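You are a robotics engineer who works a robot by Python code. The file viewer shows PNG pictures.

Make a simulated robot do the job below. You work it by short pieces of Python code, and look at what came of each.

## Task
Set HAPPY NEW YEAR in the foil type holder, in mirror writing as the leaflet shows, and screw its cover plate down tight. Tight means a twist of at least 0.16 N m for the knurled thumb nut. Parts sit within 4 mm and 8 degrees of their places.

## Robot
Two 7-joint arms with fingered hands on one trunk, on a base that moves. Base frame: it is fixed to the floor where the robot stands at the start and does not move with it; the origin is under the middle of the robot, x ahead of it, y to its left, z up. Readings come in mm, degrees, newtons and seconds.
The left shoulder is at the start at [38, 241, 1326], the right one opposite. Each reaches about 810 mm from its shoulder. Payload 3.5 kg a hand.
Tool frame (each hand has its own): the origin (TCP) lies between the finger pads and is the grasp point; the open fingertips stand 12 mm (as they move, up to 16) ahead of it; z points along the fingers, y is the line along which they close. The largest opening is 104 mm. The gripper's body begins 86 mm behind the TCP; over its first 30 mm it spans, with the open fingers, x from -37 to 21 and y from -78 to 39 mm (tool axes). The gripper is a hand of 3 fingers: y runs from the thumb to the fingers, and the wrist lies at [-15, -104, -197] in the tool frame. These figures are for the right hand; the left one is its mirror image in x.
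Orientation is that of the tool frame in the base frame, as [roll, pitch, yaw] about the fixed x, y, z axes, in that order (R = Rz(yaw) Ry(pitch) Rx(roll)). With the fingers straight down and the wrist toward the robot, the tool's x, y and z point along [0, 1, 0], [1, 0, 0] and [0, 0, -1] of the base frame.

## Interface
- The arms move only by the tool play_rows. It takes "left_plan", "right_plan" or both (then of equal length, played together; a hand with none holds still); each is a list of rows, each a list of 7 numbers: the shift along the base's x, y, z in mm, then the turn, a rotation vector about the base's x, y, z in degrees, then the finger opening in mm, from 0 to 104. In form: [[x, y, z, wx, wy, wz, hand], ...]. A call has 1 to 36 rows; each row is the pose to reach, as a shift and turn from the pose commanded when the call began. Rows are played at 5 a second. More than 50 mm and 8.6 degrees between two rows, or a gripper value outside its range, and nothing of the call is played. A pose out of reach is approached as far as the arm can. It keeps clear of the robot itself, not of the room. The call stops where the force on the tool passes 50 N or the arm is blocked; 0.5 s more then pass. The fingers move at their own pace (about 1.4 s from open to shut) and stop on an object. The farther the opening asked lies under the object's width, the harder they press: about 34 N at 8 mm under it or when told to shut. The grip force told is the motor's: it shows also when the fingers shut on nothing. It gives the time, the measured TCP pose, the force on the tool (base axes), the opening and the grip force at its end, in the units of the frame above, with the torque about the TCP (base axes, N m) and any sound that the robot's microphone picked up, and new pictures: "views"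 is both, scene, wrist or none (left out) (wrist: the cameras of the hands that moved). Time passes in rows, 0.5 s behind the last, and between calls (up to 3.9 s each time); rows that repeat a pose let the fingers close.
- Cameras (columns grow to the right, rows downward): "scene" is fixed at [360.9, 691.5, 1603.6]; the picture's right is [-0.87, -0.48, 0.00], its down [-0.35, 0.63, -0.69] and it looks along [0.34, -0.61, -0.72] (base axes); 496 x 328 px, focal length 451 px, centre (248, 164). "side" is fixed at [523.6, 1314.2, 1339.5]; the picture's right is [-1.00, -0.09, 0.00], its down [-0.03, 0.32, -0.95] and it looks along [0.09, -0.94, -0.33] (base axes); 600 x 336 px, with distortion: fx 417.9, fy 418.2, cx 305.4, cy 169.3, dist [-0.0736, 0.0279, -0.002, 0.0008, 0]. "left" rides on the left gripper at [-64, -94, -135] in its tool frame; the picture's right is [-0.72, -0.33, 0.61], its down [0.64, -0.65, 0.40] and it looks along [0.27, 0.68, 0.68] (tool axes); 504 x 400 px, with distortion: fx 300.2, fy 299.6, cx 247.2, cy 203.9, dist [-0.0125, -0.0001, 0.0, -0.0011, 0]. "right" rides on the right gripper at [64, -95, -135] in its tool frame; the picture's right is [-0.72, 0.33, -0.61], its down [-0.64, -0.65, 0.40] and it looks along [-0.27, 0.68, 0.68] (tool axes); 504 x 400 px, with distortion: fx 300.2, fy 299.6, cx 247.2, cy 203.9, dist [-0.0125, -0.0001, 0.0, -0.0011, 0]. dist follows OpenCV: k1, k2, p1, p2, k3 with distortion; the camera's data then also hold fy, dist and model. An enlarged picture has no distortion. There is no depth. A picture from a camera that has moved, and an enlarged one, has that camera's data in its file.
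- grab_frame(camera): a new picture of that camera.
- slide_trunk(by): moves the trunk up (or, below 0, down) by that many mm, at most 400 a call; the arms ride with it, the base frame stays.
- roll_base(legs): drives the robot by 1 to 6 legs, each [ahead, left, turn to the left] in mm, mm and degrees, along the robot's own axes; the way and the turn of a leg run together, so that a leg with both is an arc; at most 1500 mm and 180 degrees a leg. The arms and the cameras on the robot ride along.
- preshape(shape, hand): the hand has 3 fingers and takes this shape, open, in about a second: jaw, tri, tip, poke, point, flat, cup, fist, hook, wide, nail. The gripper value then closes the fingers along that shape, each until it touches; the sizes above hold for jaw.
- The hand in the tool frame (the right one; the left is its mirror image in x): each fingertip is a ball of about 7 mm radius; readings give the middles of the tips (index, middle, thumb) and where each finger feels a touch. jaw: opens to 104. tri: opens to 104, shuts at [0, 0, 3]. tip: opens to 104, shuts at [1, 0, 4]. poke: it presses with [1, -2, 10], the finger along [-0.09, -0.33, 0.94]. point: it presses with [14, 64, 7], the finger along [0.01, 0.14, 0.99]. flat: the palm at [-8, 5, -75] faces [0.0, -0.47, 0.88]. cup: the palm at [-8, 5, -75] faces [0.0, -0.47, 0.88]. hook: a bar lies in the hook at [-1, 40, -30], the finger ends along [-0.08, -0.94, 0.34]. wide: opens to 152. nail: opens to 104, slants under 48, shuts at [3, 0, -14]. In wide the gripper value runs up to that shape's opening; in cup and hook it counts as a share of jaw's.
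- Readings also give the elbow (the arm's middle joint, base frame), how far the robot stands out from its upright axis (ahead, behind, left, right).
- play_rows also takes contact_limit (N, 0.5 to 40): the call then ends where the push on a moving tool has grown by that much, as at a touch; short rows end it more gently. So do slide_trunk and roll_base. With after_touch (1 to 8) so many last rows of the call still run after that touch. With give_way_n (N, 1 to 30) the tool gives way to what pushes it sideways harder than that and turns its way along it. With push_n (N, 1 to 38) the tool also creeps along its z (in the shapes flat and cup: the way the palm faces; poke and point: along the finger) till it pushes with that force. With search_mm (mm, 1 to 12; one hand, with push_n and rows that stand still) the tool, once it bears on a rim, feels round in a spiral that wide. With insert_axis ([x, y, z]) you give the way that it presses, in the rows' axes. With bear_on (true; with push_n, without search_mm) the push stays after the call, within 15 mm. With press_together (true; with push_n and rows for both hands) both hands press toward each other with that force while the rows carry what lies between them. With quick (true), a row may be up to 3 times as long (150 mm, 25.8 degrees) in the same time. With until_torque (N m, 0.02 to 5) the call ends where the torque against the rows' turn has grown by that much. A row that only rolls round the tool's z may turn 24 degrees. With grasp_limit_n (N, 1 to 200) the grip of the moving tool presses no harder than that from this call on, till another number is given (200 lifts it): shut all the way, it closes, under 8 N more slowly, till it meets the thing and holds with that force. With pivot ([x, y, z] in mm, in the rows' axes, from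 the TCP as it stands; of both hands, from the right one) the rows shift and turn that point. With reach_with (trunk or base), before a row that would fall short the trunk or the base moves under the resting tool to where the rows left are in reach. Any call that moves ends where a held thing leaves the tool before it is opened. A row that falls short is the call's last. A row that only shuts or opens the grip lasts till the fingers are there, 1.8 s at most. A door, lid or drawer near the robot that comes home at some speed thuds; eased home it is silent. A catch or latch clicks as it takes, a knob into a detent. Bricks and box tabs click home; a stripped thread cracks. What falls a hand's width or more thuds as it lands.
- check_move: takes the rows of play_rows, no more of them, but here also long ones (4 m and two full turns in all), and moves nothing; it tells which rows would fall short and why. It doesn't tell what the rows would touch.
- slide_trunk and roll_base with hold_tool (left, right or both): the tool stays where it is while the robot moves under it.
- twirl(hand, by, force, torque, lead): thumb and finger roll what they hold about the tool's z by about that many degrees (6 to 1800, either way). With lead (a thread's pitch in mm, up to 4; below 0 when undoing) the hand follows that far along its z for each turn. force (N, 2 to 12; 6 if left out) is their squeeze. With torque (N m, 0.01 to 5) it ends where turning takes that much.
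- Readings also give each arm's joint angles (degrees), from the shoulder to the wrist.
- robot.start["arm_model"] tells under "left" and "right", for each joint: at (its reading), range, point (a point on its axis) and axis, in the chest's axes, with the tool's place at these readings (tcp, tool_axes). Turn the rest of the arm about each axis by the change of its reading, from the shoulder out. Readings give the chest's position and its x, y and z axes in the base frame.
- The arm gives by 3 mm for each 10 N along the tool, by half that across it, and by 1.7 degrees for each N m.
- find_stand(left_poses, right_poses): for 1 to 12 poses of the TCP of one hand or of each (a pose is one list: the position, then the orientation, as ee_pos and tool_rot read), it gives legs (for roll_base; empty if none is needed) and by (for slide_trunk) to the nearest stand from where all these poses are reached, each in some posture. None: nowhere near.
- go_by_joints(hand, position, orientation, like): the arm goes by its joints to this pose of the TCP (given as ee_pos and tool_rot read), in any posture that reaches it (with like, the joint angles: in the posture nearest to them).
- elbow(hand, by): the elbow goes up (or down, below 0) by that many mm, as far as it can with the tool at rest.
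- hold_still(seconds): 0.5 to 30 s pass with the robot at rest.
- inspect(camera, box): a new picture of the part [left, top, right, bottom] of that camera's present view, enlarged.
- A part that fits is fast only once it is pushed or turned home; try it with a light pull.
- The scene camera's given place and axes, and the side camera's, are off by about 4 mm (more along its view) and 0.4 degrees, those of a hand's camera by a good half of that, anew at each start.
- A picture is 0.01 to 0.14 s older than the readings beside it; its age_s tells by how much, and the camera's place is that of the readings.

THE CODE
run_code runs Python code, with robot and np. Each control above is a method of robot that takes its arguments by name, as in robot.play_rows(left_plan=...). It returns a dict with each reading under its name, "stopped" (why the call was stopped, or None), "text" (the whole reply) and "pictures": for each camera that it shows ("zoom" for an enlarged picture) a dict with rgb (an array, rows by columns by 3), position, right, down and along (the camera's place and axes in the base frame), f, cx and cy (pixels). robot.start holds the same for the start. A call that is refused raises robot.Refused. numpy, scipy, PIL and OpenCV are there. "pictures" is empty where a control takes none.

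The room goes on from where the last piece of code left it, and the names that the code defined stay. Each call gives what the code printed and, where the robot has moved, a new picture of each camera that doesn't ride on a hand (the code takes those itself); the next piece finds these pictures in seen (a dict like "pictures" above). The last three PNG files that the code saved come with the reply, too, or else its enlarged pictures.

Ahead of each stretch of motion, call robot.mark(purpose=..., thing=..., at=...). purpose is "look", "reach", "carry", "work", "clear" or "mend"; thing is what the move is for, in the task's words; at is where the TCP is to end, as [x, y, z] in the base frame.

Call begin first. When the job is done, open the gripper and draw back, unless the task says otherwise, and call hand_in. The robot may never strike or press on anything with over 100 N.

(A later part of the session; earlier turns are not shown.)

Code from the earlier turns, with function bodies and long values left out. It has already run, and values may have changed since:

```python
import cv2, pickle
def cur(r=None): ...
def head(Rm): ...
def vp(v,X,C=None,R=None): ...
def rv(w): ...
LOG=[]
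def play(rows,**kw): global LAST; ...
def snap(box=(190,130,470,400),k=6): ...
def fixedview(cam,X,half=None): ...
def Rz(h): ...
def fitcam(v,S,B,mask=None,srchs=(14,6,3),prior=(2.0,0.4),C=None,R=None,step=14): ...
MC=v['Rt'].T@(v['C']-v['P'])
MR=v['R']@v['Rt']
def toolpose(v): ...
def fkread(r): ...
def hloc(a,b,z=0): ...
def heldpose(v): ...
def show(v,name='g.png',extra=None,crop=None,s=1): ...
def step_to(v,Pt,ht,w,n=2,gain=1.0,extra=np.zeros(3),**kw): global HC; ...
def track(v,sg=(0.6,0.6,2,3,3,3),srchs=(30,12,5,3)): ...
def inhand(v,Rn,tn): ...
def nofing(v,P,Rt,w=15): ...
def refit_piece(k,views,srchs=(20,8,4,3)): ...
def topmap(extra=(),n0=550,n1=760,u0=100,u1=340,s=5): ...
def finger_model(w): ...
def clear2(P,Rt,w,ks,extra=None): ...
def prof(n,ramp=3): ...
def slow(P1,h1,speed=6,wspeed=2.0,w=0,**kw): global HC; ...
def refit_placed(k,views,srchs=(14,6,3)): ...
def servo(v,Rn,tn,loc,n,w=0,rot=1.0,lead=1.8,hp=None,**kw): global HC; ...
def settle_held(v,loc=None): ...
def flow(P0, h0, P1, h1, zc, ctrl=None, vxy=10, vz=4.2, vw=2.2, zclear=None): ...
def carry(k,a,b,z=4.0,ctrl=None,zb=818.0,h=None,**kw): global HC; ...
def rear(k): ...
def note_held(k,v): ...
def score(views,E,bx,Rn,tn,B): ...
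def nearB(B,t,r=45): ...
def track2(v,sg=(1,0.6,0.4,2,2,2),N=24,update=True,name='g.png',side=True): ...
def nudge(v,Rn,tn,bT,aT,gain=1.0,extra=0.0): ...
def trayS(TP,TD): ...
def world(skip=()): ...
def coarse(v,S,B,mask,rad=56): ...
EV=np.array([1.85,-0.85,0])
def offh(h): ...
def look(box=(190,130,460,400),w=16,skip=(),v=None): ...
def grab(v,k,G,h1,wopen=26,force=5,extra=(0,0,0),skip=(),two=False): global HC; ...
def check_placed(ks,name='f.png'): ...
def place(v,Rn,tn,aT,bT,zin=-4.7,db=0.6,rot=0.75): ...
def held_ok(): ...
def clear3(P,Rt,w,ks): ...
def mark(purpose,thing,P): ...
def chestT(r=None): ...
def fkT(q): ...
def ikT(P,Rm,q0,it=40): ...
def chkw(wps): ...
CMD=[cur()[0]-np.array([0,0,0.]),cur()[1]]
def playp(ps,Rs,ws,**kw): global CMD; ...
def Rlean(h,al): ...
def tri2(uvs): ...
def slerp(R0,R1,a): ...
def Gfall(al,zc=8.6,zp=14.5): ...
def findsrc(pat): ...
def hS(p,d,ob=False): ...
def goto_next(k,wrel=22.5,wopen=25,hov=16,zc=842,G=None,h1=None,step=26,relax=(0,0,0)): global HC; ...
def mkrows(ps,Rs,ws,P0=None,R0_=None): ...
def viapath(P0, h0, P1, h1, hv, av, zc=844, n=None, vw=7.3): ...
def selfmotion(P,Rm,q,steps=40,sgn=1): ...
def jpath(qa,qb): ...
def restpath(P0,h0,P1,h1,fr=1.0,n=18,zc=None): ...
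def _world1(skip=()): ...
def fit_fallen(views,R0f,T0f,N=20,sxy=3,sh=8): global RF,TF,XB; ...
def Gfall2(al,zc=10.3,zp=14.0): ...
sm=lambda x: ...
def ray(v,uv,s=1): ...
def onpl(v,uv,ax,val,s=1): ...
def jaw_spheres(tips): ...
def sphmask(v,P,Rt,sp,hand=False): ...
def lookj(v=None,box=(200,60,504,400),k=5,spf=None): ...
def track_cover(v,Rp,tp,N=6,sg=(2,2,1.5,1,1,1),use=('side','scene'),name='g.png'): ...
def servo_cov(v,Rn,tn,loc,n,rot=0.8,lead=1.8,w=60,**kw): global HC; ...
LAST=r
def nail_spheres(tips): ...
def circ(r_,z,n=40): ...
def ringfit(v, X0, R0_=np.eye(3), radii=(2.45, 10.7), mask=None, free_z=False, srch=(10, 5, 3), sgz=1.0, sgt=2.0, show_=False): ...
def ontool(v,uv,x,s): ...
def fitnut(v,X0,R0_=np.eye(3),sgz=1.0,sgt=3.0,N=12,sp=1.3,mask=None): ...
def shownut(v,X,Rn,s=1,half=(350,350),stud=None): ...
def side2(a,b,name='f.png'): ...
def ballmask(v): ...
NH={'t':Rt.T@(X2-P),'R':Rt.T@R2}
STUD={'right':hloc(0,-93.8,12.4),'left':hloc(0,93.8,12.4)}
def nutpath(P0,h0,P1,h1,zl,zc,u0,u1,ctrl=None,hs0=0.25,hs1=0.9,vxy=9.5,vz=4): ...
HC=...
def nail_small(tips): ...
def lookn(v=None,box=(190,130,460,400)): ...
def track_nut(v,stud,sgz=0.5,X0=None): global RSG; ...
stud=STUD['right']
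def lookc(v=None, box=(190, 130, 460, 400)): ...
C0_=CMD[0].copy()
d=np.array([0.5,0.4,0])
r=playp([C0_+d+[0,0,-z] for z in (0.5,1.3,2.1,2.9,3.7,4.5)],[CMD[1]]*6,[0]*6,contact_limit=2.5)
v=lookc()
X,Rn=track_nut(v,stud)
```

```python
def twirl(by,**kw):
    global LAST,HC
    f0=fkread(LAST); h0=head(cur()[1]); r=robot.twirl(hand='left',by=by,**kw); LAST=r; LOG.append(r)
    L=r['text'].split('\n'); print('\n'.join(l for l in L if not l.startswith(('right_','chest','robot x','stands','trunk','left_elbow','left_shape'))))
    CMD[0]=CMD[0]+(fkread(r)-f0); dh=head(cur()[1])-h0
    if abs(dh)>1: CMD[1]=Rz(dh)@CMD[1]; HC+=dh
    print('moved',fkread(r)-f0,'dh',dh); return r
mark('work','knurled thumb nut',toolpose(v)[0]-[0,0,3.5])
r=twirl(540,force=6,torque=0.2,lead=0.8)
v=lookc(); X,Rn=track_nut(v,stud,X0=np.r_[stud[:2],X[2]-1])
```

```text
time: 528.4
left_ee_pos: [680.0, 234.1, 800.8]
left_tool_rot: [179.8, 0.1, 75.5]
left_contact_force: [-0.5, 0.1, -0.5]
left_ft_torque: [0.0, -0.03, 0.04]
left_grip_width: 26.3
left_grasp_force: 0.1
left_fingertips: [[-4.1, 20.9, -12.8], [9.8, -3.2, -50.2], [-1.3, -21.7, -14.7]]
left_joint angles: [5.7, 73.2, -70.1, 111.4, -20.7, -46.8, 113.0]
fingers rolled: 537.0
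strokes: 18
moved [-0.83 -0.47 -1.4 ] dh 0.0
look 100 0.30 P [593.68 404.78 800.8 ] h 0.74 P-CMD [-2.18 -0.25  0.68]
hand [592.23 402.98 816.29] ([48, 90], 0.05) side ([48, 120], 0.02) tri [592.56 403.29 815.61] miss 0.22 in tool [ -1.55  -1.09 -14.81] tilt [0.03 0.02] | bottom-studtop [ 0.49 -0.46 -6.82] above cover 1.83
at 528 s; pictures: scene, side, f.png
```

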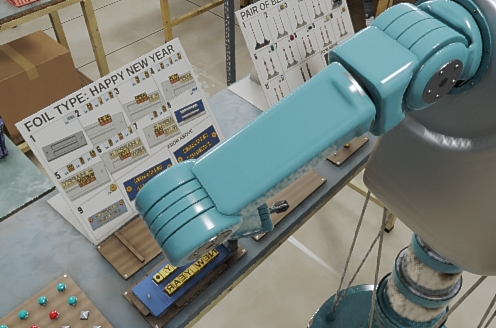

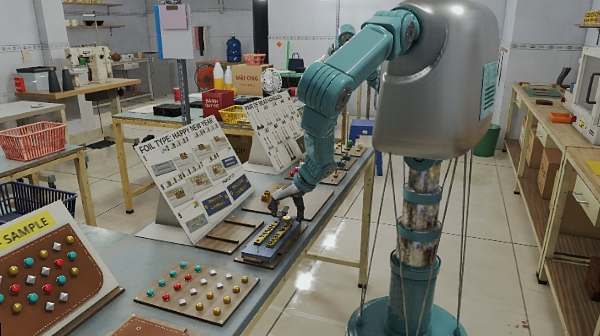

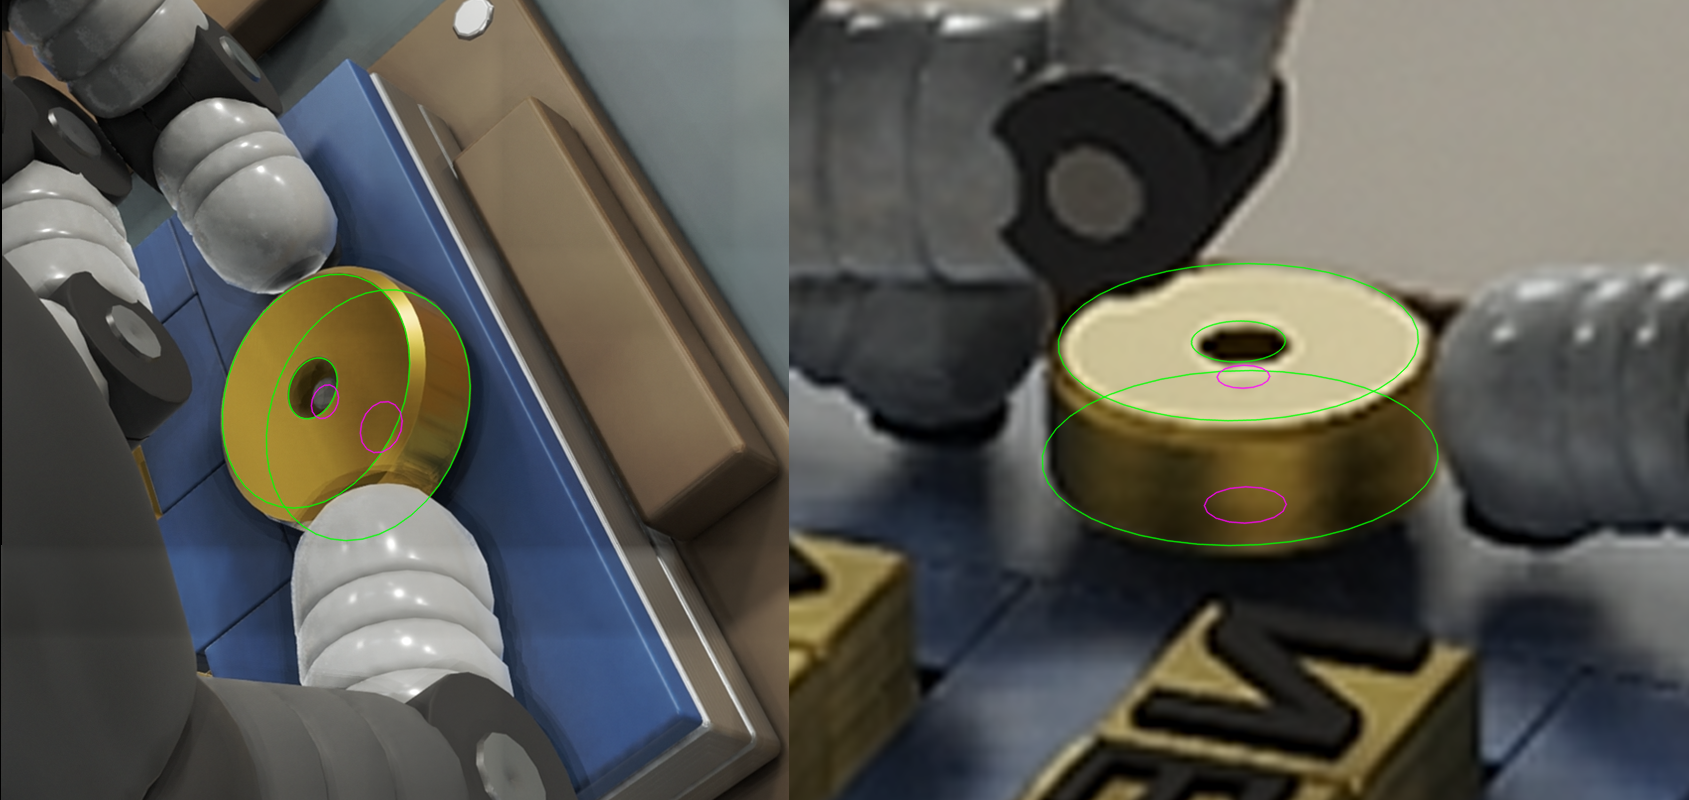

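```python
r=twirl(900,force=8,torque=0.22,lead=1.0)
v=lookc(); X,Rn=track_nut(v,stud,X0=np.r_[stud[:2],X[2]-1.5])
```

```text
time: 621.9
left_ee_pos: [679.6, 236.4, 803.0]
left_tool_rot: [-179.8, 0.2, 76.2]
left_contact_force: [0.4, 0.1, -0.8]
left_ft_torque: [0.02, 0.01, 0.02]
left_grip_width: 41.9
left_grasp_force: 0.2
left_fingertips: [[-1.1, 28.0, -13.2], [8.3, -4.1, -46.9], [-1.0, -28.4, -15.4]]
left_joint angles: [-1.1, 73.1, -61.9, 112.3, -19.3, -46.4, 110.3]
fingers rolled: 672.0
strokes: 20
stopped: the twist at the wrist rose to the torque asked for
moved [-0.51  1.49  3.94] dh 0.6989527997905539
look 104 0.30 P [593.22 407.03 804.23] h 0.78 P-CMD [-2.13  0.51  0.17]
hand [592.48 403.21 814.3 ] ([45, 77], 0.11) side ([39, 120], 0.02) tri [592.49 403.3  814.  ] miss 0.23 in tool [-3.77 -0.75 -9.75] tilt [-0.34 -0.14] | bottom-studtop [ 0.47 -0.42 -8.43] above cover 0.22
at 622 s; pictures: scene, side, f.png
```

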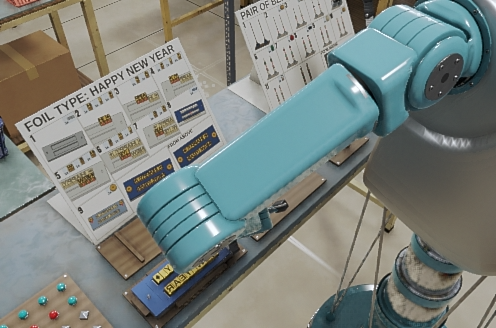

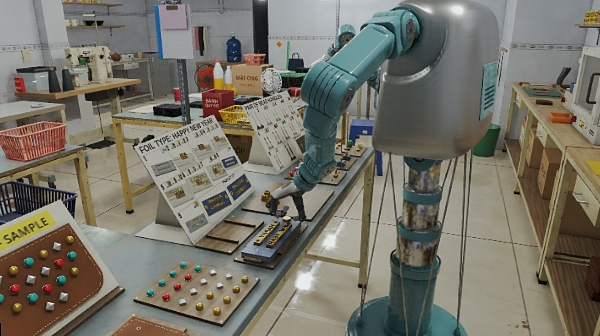

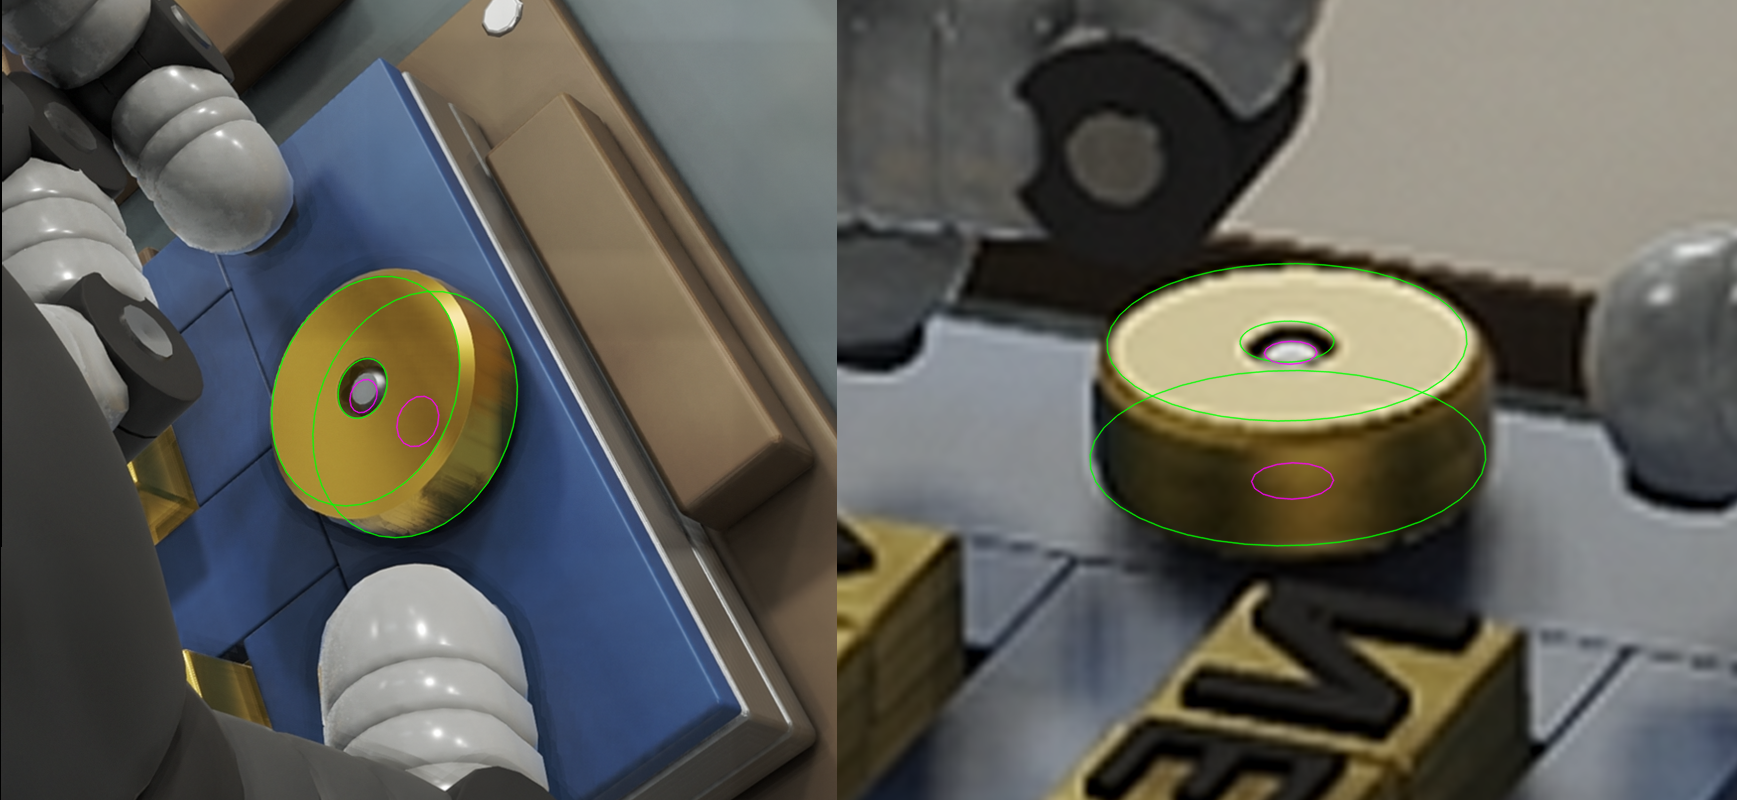

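```python
sd=fixedview('side',hloc(0,0,4),half=(50,28)); show(sd,'g.png',s=3); show(v,'f.png',crop=(X,700,600))
print([ (x['left_ft_torque']) for x in LOG[-8:]])
```

```text
[[-0.07, -0.04, -0.01], [-0.06, -0.05, 0.0], [0.02, -0.04, 0.03], [-0.02, 0.01, -0.01], [0.01, 0.0, 0.0], [0.0, 0.0, 0.01], [0.0, -0.03, 0.04], [0.02, 0.01, 0.02]]
at 622 s; pictures: g.png, f.png
```

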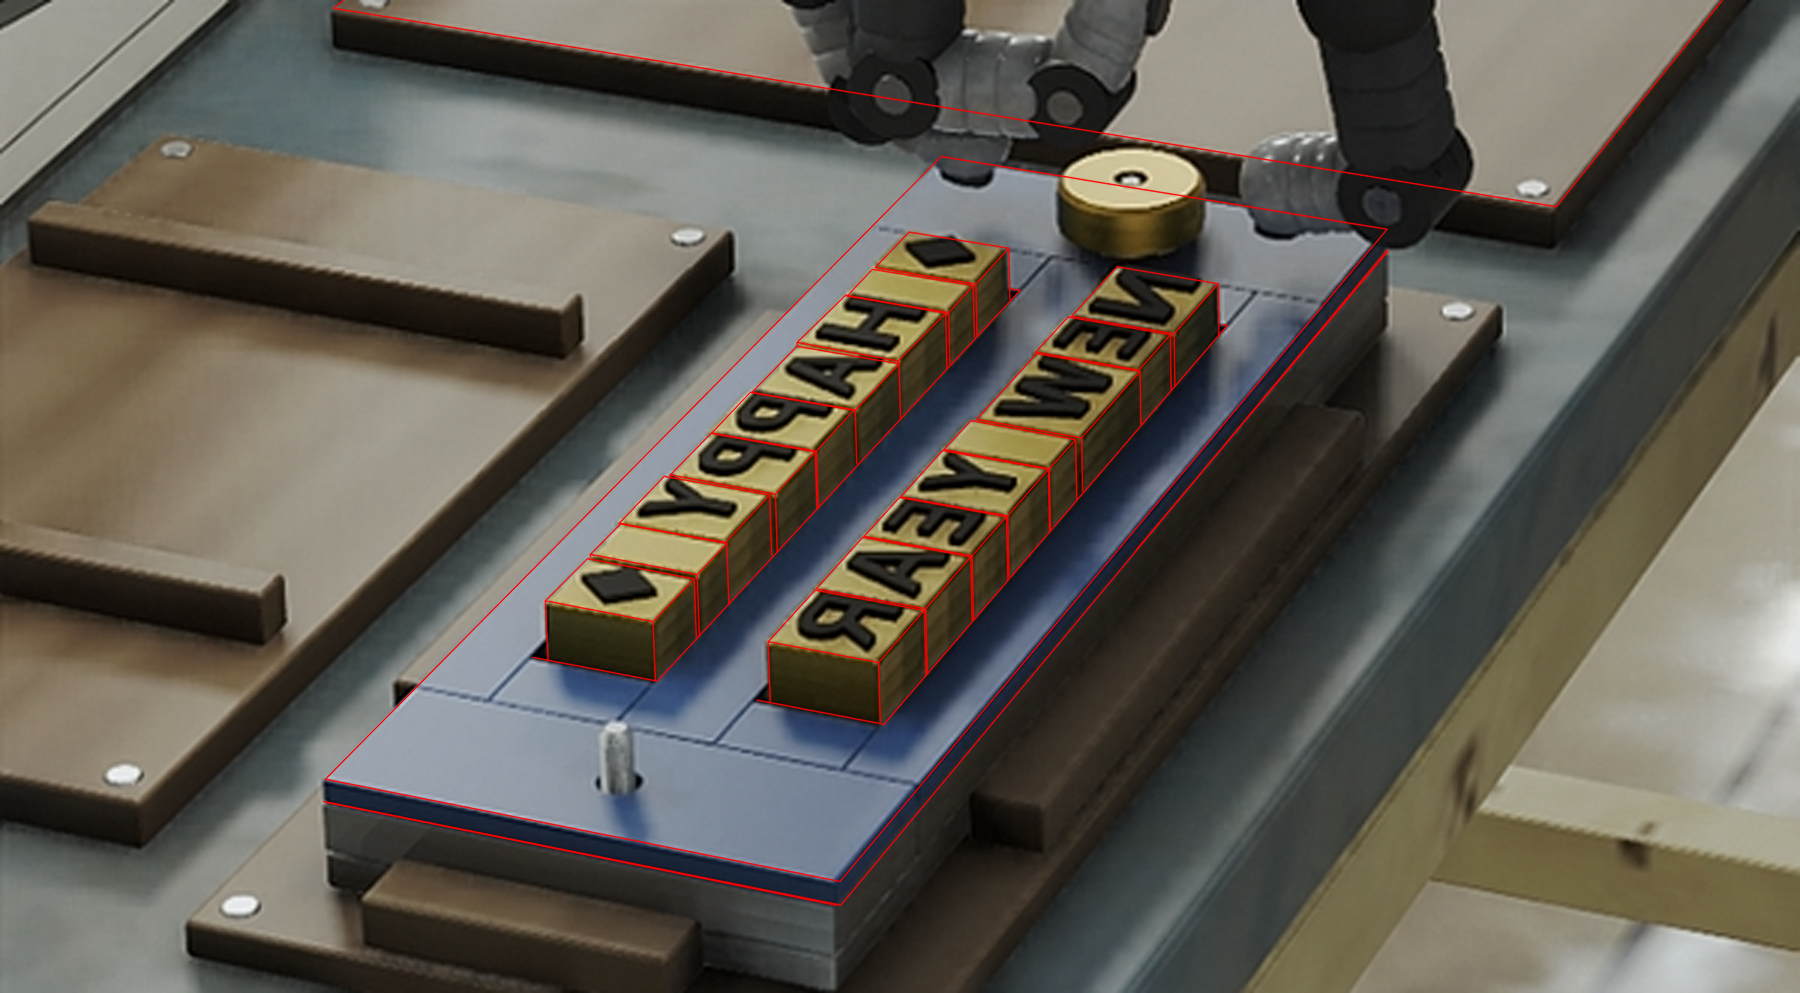

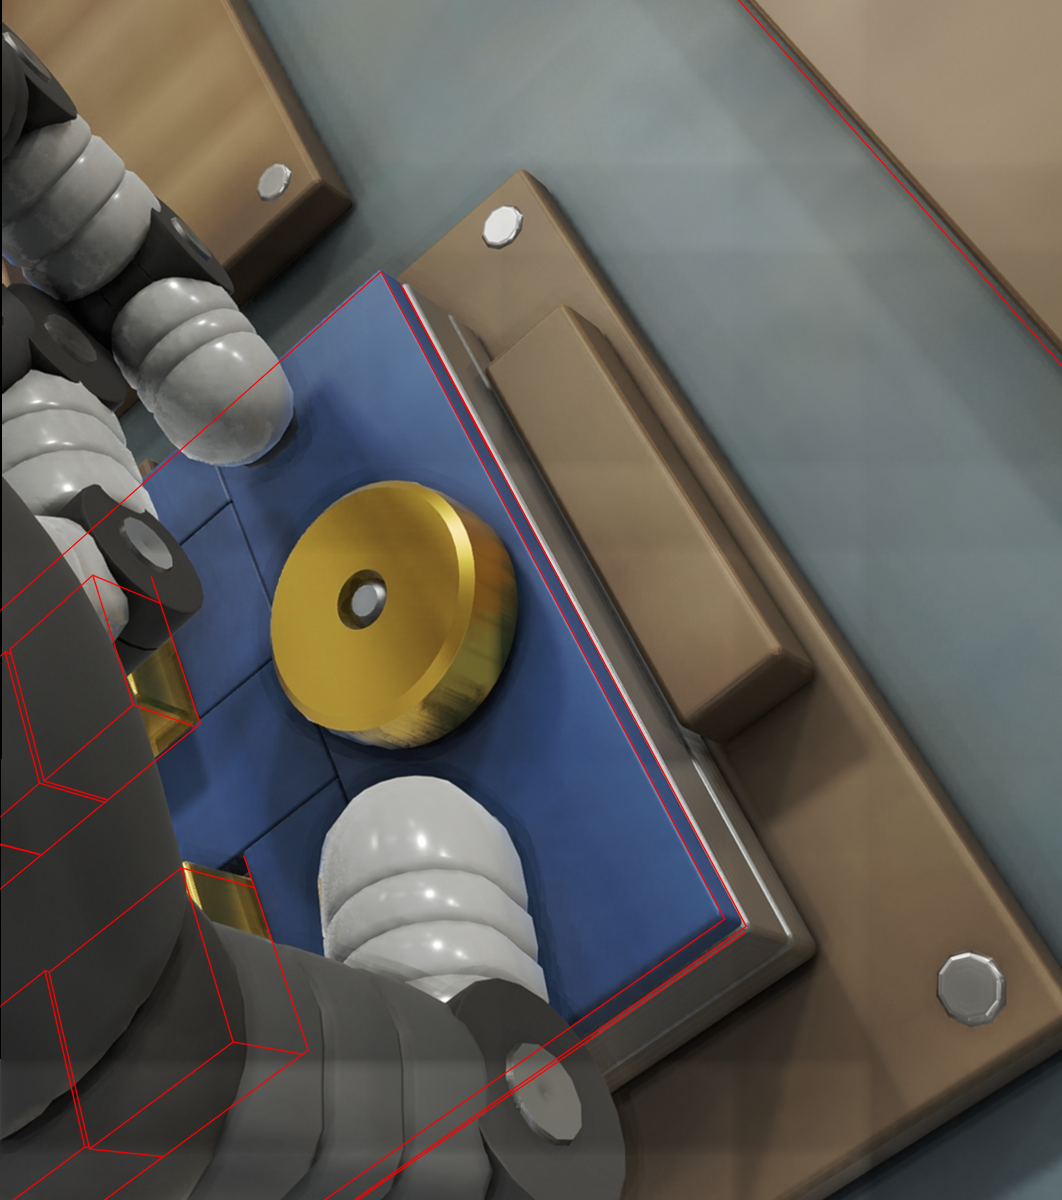

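```python
import inspect
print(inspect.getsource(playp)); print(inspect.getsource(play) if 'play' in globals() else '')
for r in LOG[-8:]:
    print('---'); print('\n'.join(l for l in r['text'].split('\n') if not l.startswith(('right_','chest','robot x','stands','trunk','left_elbow','left_shape'))))
print(CMD, HC, cur(), fkread(LAST), X, NH)
```

```text
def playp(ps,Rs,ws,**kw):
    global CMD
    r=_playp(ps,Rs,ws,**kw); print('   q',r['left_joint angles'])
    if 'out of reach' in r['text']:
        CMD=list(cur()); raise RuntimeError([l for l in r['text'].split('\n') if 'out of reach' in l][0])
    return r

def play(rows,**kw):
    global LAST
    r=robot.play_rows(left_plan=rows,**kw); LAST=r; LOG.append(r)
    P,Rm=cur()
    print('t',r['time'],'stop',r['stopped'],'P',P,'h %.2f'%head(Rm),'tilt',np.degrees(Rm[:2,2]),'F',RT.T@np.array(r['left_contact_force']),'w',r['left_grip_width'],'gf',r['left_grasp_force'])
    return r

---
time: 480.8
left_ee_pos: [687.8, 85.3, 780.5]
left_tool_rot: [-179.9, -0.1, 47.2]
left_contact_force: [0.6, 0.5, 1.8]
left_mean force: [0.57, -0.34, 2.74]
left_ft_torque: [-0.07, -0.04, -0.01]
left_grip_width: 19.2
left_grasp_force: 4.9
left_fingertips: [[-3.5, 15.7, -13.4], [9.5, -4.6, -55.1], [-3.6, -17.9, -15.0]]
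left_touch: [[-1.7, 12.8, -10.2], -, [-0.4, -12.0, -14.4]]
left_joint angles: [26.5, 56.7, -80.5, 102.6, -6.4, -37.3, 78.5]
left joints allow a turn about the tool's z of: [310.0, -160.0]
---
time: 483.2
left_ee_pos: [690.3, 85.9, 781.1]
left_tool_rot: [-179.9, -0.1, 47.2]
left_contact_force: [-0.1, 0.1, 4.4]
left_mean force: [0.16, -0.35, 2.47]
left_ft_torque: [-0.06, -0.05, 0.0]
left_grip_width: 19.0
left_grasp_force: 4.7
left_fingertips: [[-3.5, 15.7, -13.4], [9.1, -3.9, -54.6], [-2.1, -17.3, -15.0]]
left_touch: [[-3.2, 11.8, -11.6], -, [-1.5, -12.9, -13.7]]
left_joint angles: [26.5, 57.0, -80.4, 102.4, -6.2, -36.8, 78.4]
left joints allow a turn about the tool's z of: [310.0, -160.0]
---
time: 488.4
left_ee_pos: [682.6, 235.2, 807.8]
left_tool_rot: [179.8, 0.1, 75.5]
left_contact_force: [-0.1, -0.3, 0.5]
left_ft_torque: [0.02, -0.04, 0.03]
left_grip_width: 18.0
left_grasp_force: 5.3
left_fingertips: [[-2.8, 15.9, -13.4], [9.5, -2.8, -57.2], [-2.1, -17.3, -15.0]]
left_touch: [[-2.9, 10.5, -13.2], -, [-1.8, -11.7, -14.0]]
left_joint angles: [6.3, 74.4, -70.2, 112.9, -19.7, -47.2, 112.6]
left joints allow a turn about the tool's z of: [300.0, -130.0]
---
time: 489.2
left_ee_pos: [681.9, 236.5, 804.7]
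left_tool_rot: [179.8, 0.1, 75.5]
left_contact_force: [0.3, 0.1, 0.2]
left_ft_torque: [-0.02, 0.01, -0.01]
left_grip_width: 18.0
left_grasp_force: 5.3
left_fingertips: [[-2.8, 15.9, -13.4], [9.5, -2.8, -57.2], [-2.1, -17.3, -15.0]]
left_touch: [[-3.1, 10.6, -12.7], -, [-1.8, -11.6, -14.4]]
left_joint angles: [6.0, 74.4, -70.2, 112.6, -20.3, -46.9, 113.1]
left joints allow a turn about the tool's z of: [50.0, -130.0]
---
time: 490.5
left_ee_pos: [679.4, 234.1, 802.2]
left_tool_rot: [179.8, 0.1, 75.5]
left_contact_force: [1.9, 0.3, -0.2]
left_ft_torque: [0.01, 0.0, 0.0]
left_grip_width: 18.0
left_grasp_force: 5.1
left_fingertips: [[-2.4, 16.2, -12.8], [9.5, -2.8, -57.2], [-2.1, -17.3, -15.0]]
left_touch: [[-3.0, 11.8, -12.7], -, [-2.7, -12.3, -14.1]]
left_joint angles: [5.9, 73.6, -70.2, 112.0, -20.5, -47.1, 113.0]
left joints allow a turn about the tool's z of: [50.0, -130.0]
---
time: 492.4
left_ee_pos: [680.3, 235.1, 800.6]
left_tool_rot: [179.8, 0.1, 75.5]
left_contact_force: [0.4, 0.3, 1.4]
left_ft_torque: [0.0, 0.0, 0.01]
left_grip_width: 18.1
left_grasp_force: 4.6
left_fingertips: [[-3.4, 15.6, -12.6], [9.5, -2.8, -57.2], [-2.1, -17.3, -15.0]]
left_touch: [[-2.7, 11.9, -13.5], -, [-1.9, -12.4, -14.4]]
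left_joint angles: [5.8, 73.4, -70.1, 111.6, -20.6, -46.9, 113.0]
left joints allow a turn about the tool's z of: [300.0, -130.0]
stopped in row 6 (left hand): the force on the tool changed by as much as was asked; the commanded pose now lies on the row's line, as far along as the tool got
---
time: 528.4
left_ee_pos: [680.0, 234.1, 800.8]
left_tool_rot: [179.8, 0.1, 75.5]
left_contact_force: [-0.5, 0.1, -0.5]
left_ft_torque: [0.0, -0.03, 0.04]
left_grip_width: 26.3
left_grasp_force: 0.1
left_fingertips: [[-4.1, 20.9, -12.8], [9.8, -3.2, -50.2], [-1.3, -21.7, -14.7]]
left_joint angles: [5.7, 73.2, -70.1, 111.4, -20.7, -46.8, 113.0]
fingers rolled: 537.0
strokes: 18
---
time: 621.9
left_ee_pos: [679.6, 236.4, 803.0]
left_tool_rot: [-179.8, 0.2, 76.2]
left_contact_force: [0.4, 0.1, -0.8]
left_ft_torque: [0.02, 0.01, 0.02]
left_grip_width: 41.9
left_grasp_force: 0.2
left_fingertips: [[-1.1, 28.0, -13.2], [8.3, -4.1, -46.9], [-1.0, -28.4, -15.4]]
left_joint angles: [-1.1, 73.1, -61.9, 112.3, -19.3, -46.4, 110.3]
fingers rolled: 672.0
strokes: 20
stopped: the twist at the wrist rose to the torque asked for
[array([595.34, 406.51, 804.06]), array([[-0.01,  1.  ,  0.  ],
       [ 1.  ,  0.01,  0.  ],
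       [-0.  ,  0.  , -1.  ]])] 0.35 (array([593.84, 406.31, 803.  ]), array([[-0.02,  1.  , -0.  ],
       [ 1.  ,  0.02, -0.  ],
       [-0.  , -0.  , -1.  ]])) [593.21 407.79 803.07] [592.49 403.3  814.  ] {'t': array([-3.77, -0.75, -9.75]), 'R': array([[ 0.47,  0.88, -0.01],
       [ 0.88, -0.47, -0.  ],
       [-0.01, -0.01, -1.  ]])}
at 622 s; pictures: none, as the robot has not moved
```

```python
v=lookc()
(X,Rn,st),sc_=fitnut(v,np.array([592.5,403.3,814.0]),sgz=0.05,mask=ballmask(v),N=6,sp=0.6)
P,Rt=toolpose(v); print(X,st,Rt.T@(X-P))
from PIL import Image
Image.fromarray(shownut(v,X,Rn,half=(600,500))).save('a.png')
r=robot.grab_frame('left'); Image.fromarray(cv2.resize(r['pictures']['left']['rgb'],None,fx=2,fy=2,interpolation=cv2.INTER_CUBIC)).save('b.png')
```

```text
look 104 0.28 P [592.9  407.05 804.15] h 0.79 P-CMD [-2.45  0.54  0.09]
[592.32 403.34 814.  ] ([45, 77], 0.02) [-3.76 -0.6  -9.83]
Traceback (most recent call last):
  File "code182", line 6, in <module>
    r=robot.grab_frame('left'); Image.fromarray(cv2.resize(r['pictures']['left']['rgb'],None,fx=2,fy=2,interpolation=cv2.INTER_CUBIC)).save('b.png')
TypeError: Robot.__getattr__.<locals>.call() takes 0 positional arguments but 1 was given
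at 622 s; pictures: a.png
```

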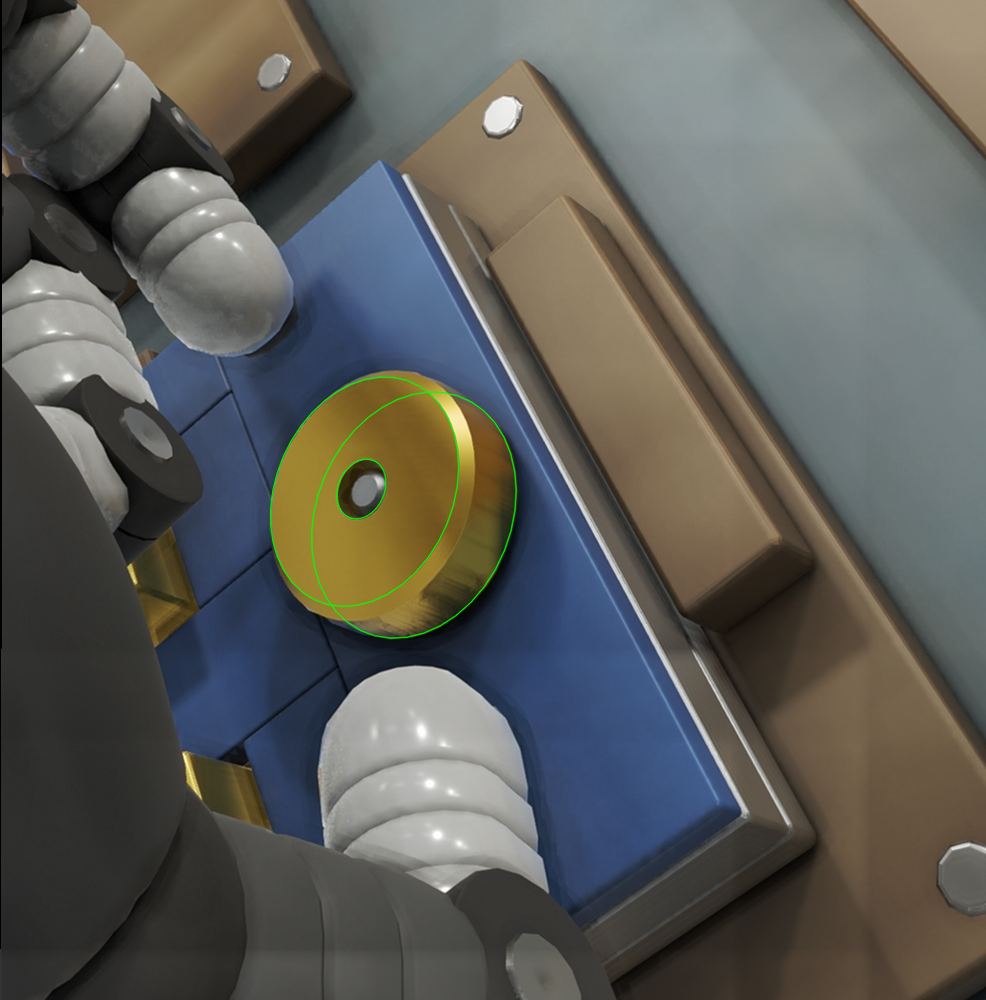

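```python
P0,R0=CMD[0].copy(),CMD[1].copy()
P1=P0+np.array([1.2,-1.4,-4.8])
mark('work','knurled thumb nut',P1)
a=prof(5,2)
ps=[P0+(P1-P0)*x for x in a]+[P1]*3; ws=[38,35,32,30,28,0,0,0]
r=playp(ps,[R0]*8,ws,grasp_limit_n=14)
print('\n'.join(l for l in r['text'].split('\n') if not l.startswith(('right_','chest','robot x','stands','trunk','left_elbow','left_shape'))))
v=lookc()
(X,Rn,st),sc_=fitnut(v,np.array([592.4,403.3,814.0]),sgz=0.05,mask=ballmask(v),N=6,sp=0.6)
P,Rt=toolpose(v); print(X,st,Rt.T@(X-P))
Image.fromarray(shownut(v,X,Rn,half=(600,500))).save('a.png')
```

```text
t 624.9 stop None P [595.12 406.97 799.2 ] h 1.40 tilt [-0.2 -0.1] F [-0.77  0.93  1.4 ] w 18.5 gf 14.2
   q [-0.9, 72.3, -61.9, 111.3, -19.2, -46.2, 109.8]
time: 624.9
left_ee_pos: [681.0, 236.7, 799.2]
left_tool_rot: [-179.8, 0.1, 76.2]
left_contact_force: [-0.5, 1.1, 1.4]
left_mean force: [-0.45, 0.66, 1.16]
left_ft_torque: [-0.02, 0.03, -0.02]
left_grip_width: 18.5
left_grasp_force: 14.2
left_fingertips: [[-3.5, 16.3, -14.1], [9.1, -4.2, -56.3], [-1.7, -18.5, -15.1]]
left_touch: [[-2.7, 11.4, -9.8], -, [-2.7, -11.8, -9.6]]
left_joint angles: [-0.9, 72.3, -61.9, 111.3, -19.2, -46.2, 109.8]
left joints allow a turn about the tool's z of: [300.0, -130.0]
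look 81 1.10 P [593.94 406.22 799.91] h 0.57 P-CMD [-2.6   1.11  0.65]
[592.2  403.63 814.  ] ([46, 61], 0.02) [ -2.65  -1.73 -14.08]
at 625 s; pictures: scene, side, a.png
```

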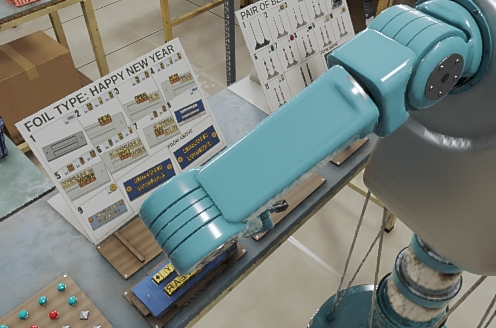

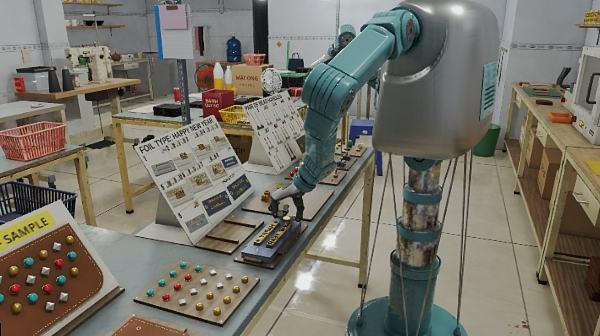

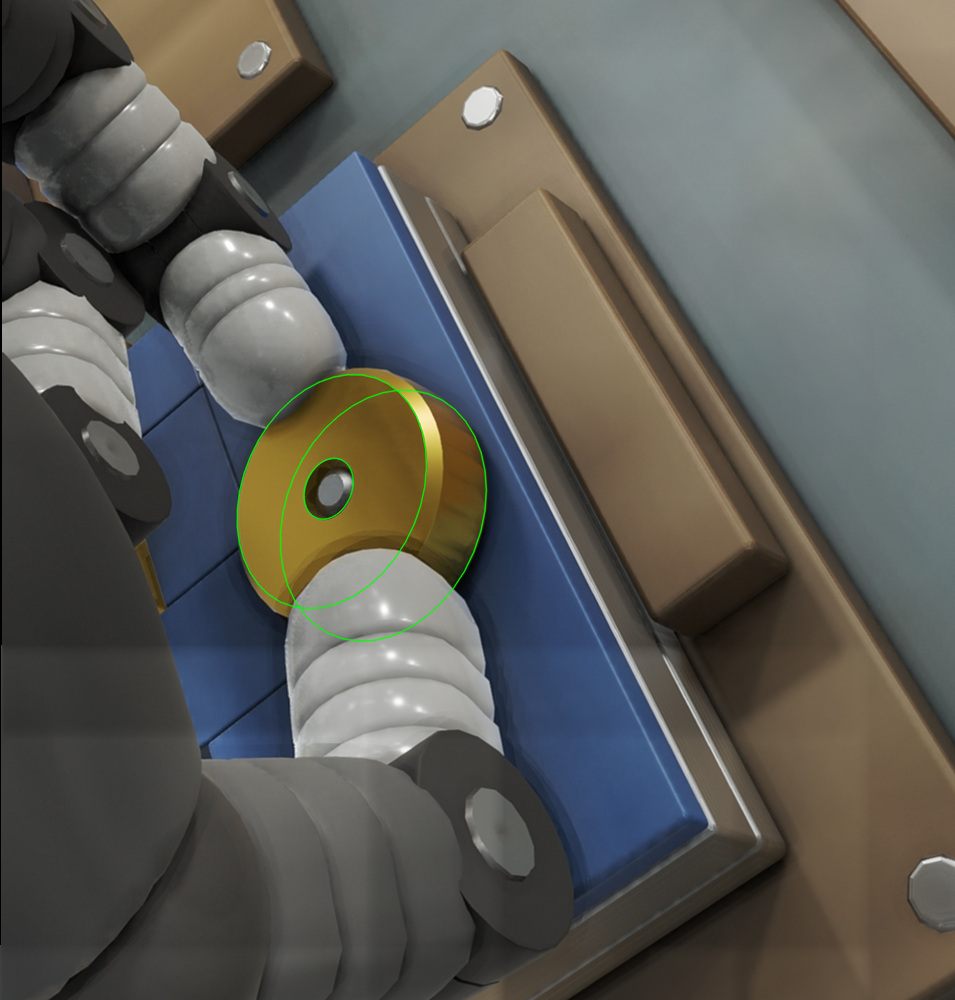

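```python
P0,R0=CMD[0].copy(),CMD[1].copy()
piv=P0+R0@np.array([-2.7,-0.5,0])
T0=np.array(LAST['left_ft_torque']); v0=v
angs=-np.arange(1,15)*1.5
ps=[piv+Rz(a)@(P0-piv) for a in angs]; Rs=[Rz(a)@R0 for a in angs]
h0=head(cur()[1])
r=playp(ps,Rs,[0]*len(ps),until_torque=0.2)
def txt(r): print('\n'.join(l for l in r['text'].split('\n') if not l.startswith(('right_','chest','robot x','stands','trunk','left_elbow','left_shape'))))
txt(r); print(CMD, head(CMD[1]), head(cur()[1])-h0)
```

```text
t 629.6 stop None P [595.55 405.74 799.2 ] h -19.10 tilt [-0.03 -0.09] F [0.17 2.43 3.2 ] w 17.4 gf 14.4
   q [-0.5, 75.8, -62.4, 107.1, -28.9, -28.1, 104.6]
time: 629.6
left_ee_pos: [681.1, 235.4, 799.2]
left_tool_rot: [180.0, 0.1, 55.7]
left_contact_force: [0.8, 2.3, 3.2]
left_ft_torque: [-0.03, 0.04, 0.19]
left_grip_width: 17.4
left_grasp_force: 14.4
left_fingertips: [[-3.5, 16.3, -14.1], [9.0, -2.2, -58.8], [-3.9, -17.7, -14.8]]
left_touch: [[-2.3, 12.0, -10.2], -, [-3.1, -11.9, -8.9]]
left_joint angles: [-0.5, 75.8, -62.4, 107.1, -28.9, -28.1, 104.6]
left joints allow a turn about the tool's z of: [280.0, -160.0]
[array([597.48, 404.76, 799.26]), array([[ 0.35,  0.94,  0.  ],
       [ 0.94, -0.35, -0.  ],
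       [-0.  ,  0.  , -1.  ]])] -20.65000000000001 -20.499650932909073
at 630 s; pictures: scene, side
```

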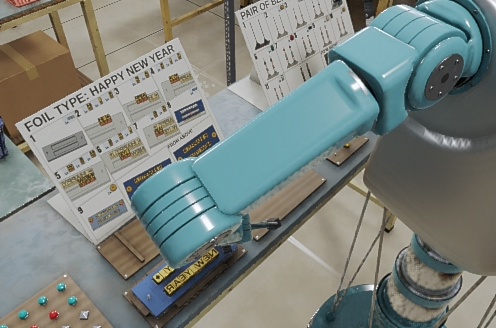

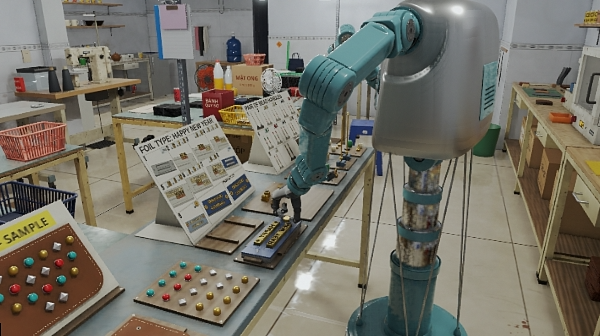

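```python
v=lookc()
(X,Rn,st),sc_=fitnut(v,np.array([592.4,403.3,814.0]),sgz=0.05,mask=ballmask(v),N=6,sp=0.6)
P,Rt=toolpose(v); print(X,st,Rt.T@(X-P))
def topview(v,X,half=16,s=25,dz=0):
    g=np.linspace(-half,half,2*half*s); uu,nn=np.meshgrid(-g,-g)
    W=np.c_[nn.ravel()+X[0],uu.ravel()+X[1],np.full(nn.size,X[2]+dz)]
    U=vp(v,W).astype(np.float32)
    return cv2.remap(v['rgb'],U[:,0].reshape(nn.shape),U[:,1].reshape(nn.shape),cv2.INTER_CUBIC)
Image.fromarray(np.hstack([topview(v0,X,20,20),topview(v,X,20,20)])).save('b.png')
Image.fromarray(shownut(v,X,Rn,half=(600,500))).save('a.png')
for i in range(4):
    r=robot.grab_frame(camera='left'); print([ (k,r[k]) for k in ('time','left_ft_torque','left_contact_force') if k in r])
```

```text
look 86 0.94 P [593.81 405.39 799.91] h -20.60 P-CMD [-3.67  0.63  0.64]
[591.01 403.26 814.  ] ([46, 72], 0.03) [ -3.04  -1.84 -14.08]
[]
[]
[]
[]
at 630 s; pictures: b.png, a.png
```

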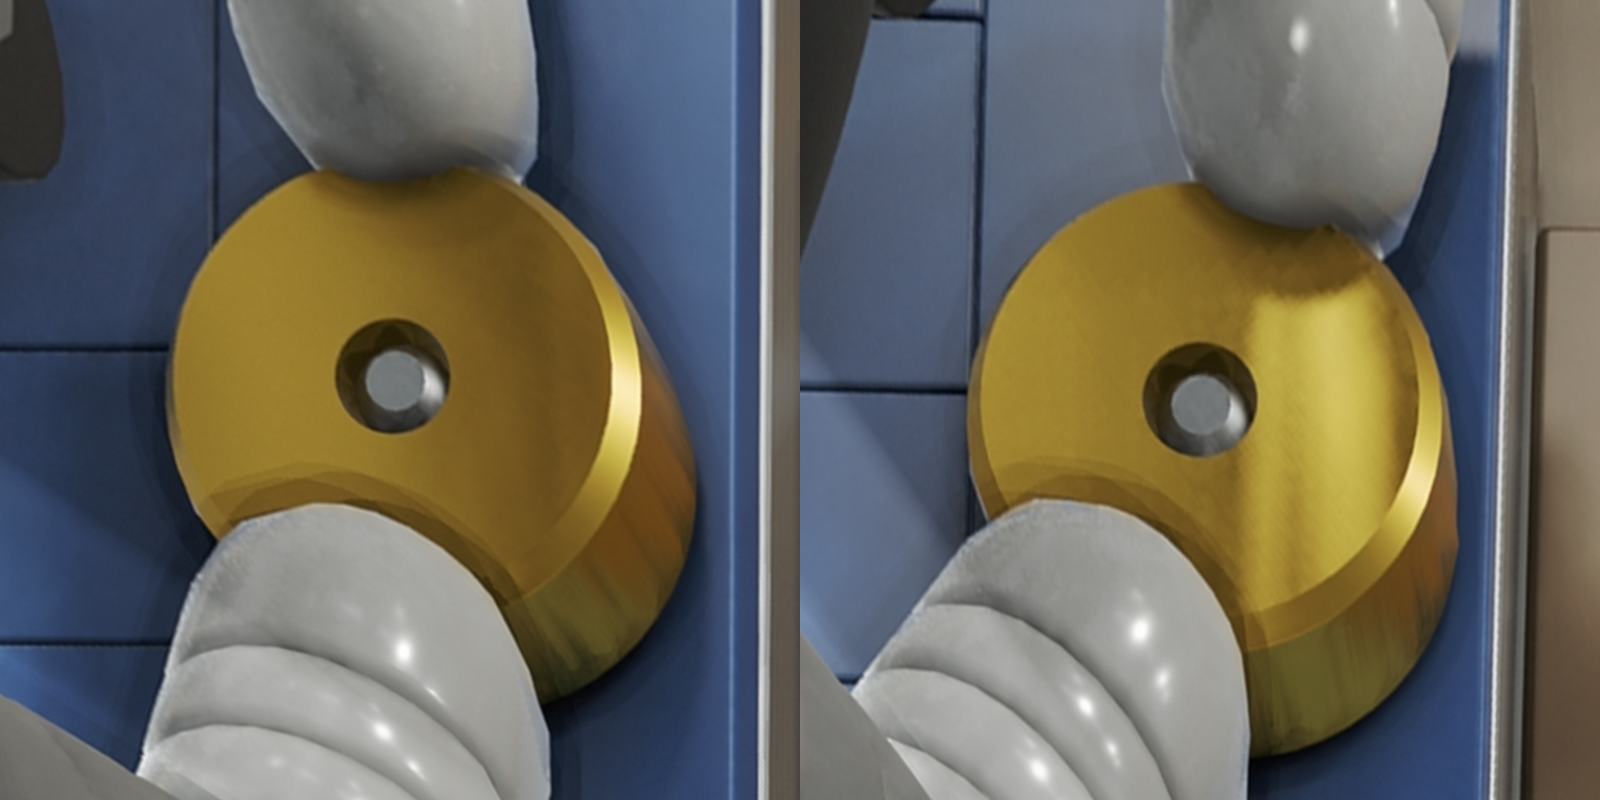

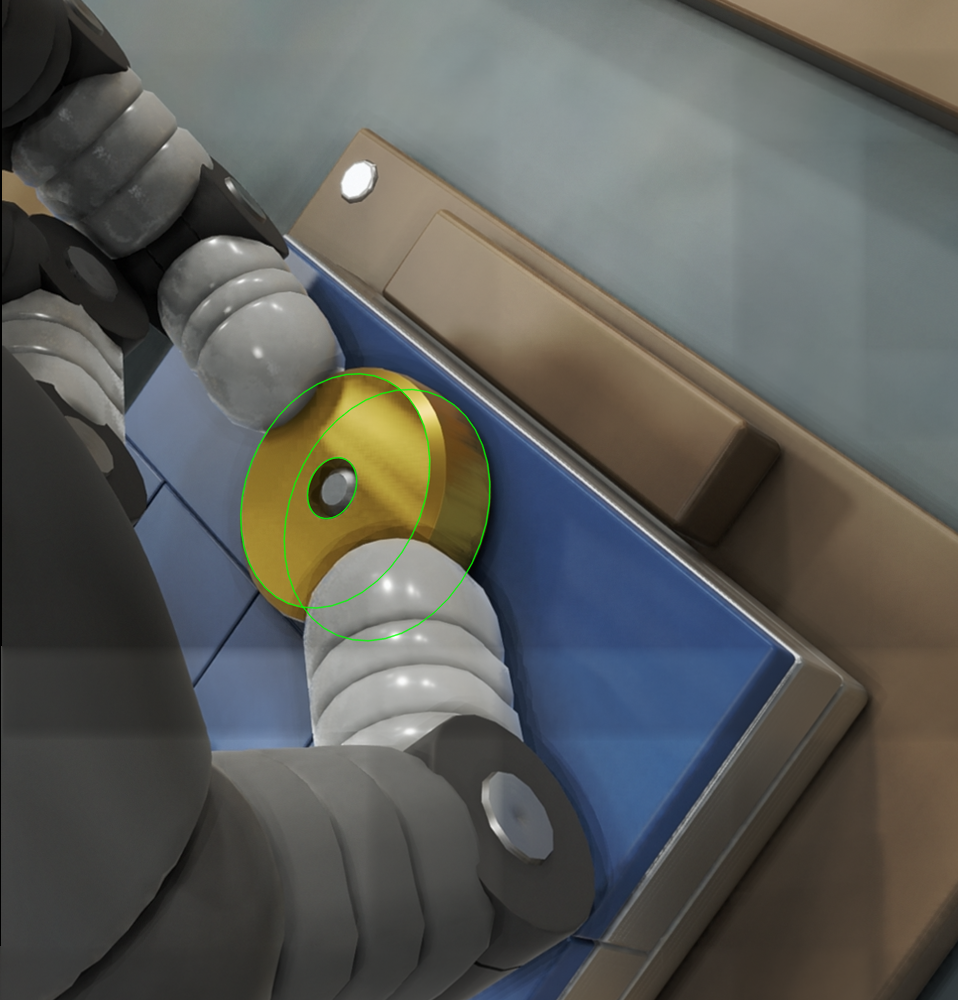

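```python
X0_=np.array([592.2,403.63,814.])
def enh(a): 
    a=a.astype(np.float32); a=(a/ max(1,np.percentile(a,80)))**0.7*220; return np.clip(a,0,255).astype(np.uint8)
Image.fromarray(np.hstack([enh(topview(v0,X0_,5,80)),enh(topview(v,X,5,80))])).save('b.png')
r=robot.hold_still(seconds=0.6); txt(r)
```

```text
time: 630.2
left_ee_pos: [681.1, 235.4, 799.2]
left_tool_rot: [179.9, 0.1, 55.6]
left_contact_force: [0.1, 1.9, 3.1]
left_mean force: [-0.2, 0.88, 2.75]
left_ft_torque: [0.02, -0.01, 0.17]
left_grip_width: 17.4
left_grasp_force: 13.8
left_fingertips: [[-3.5, 16.3, -14.1], [9.0, -2.2, -58.8], [-3.9, -17.7, -14.8]]
left_touch: [[-2.6, 11.9, -10.3], -, [-4.4, -12.2, -9.7]]
left_joint angles: [-0.5, 75.8, -62.3, 107.0, -28.9, -28.0, 104.6]
at 630 s; pictures: scene, side, b.png
```

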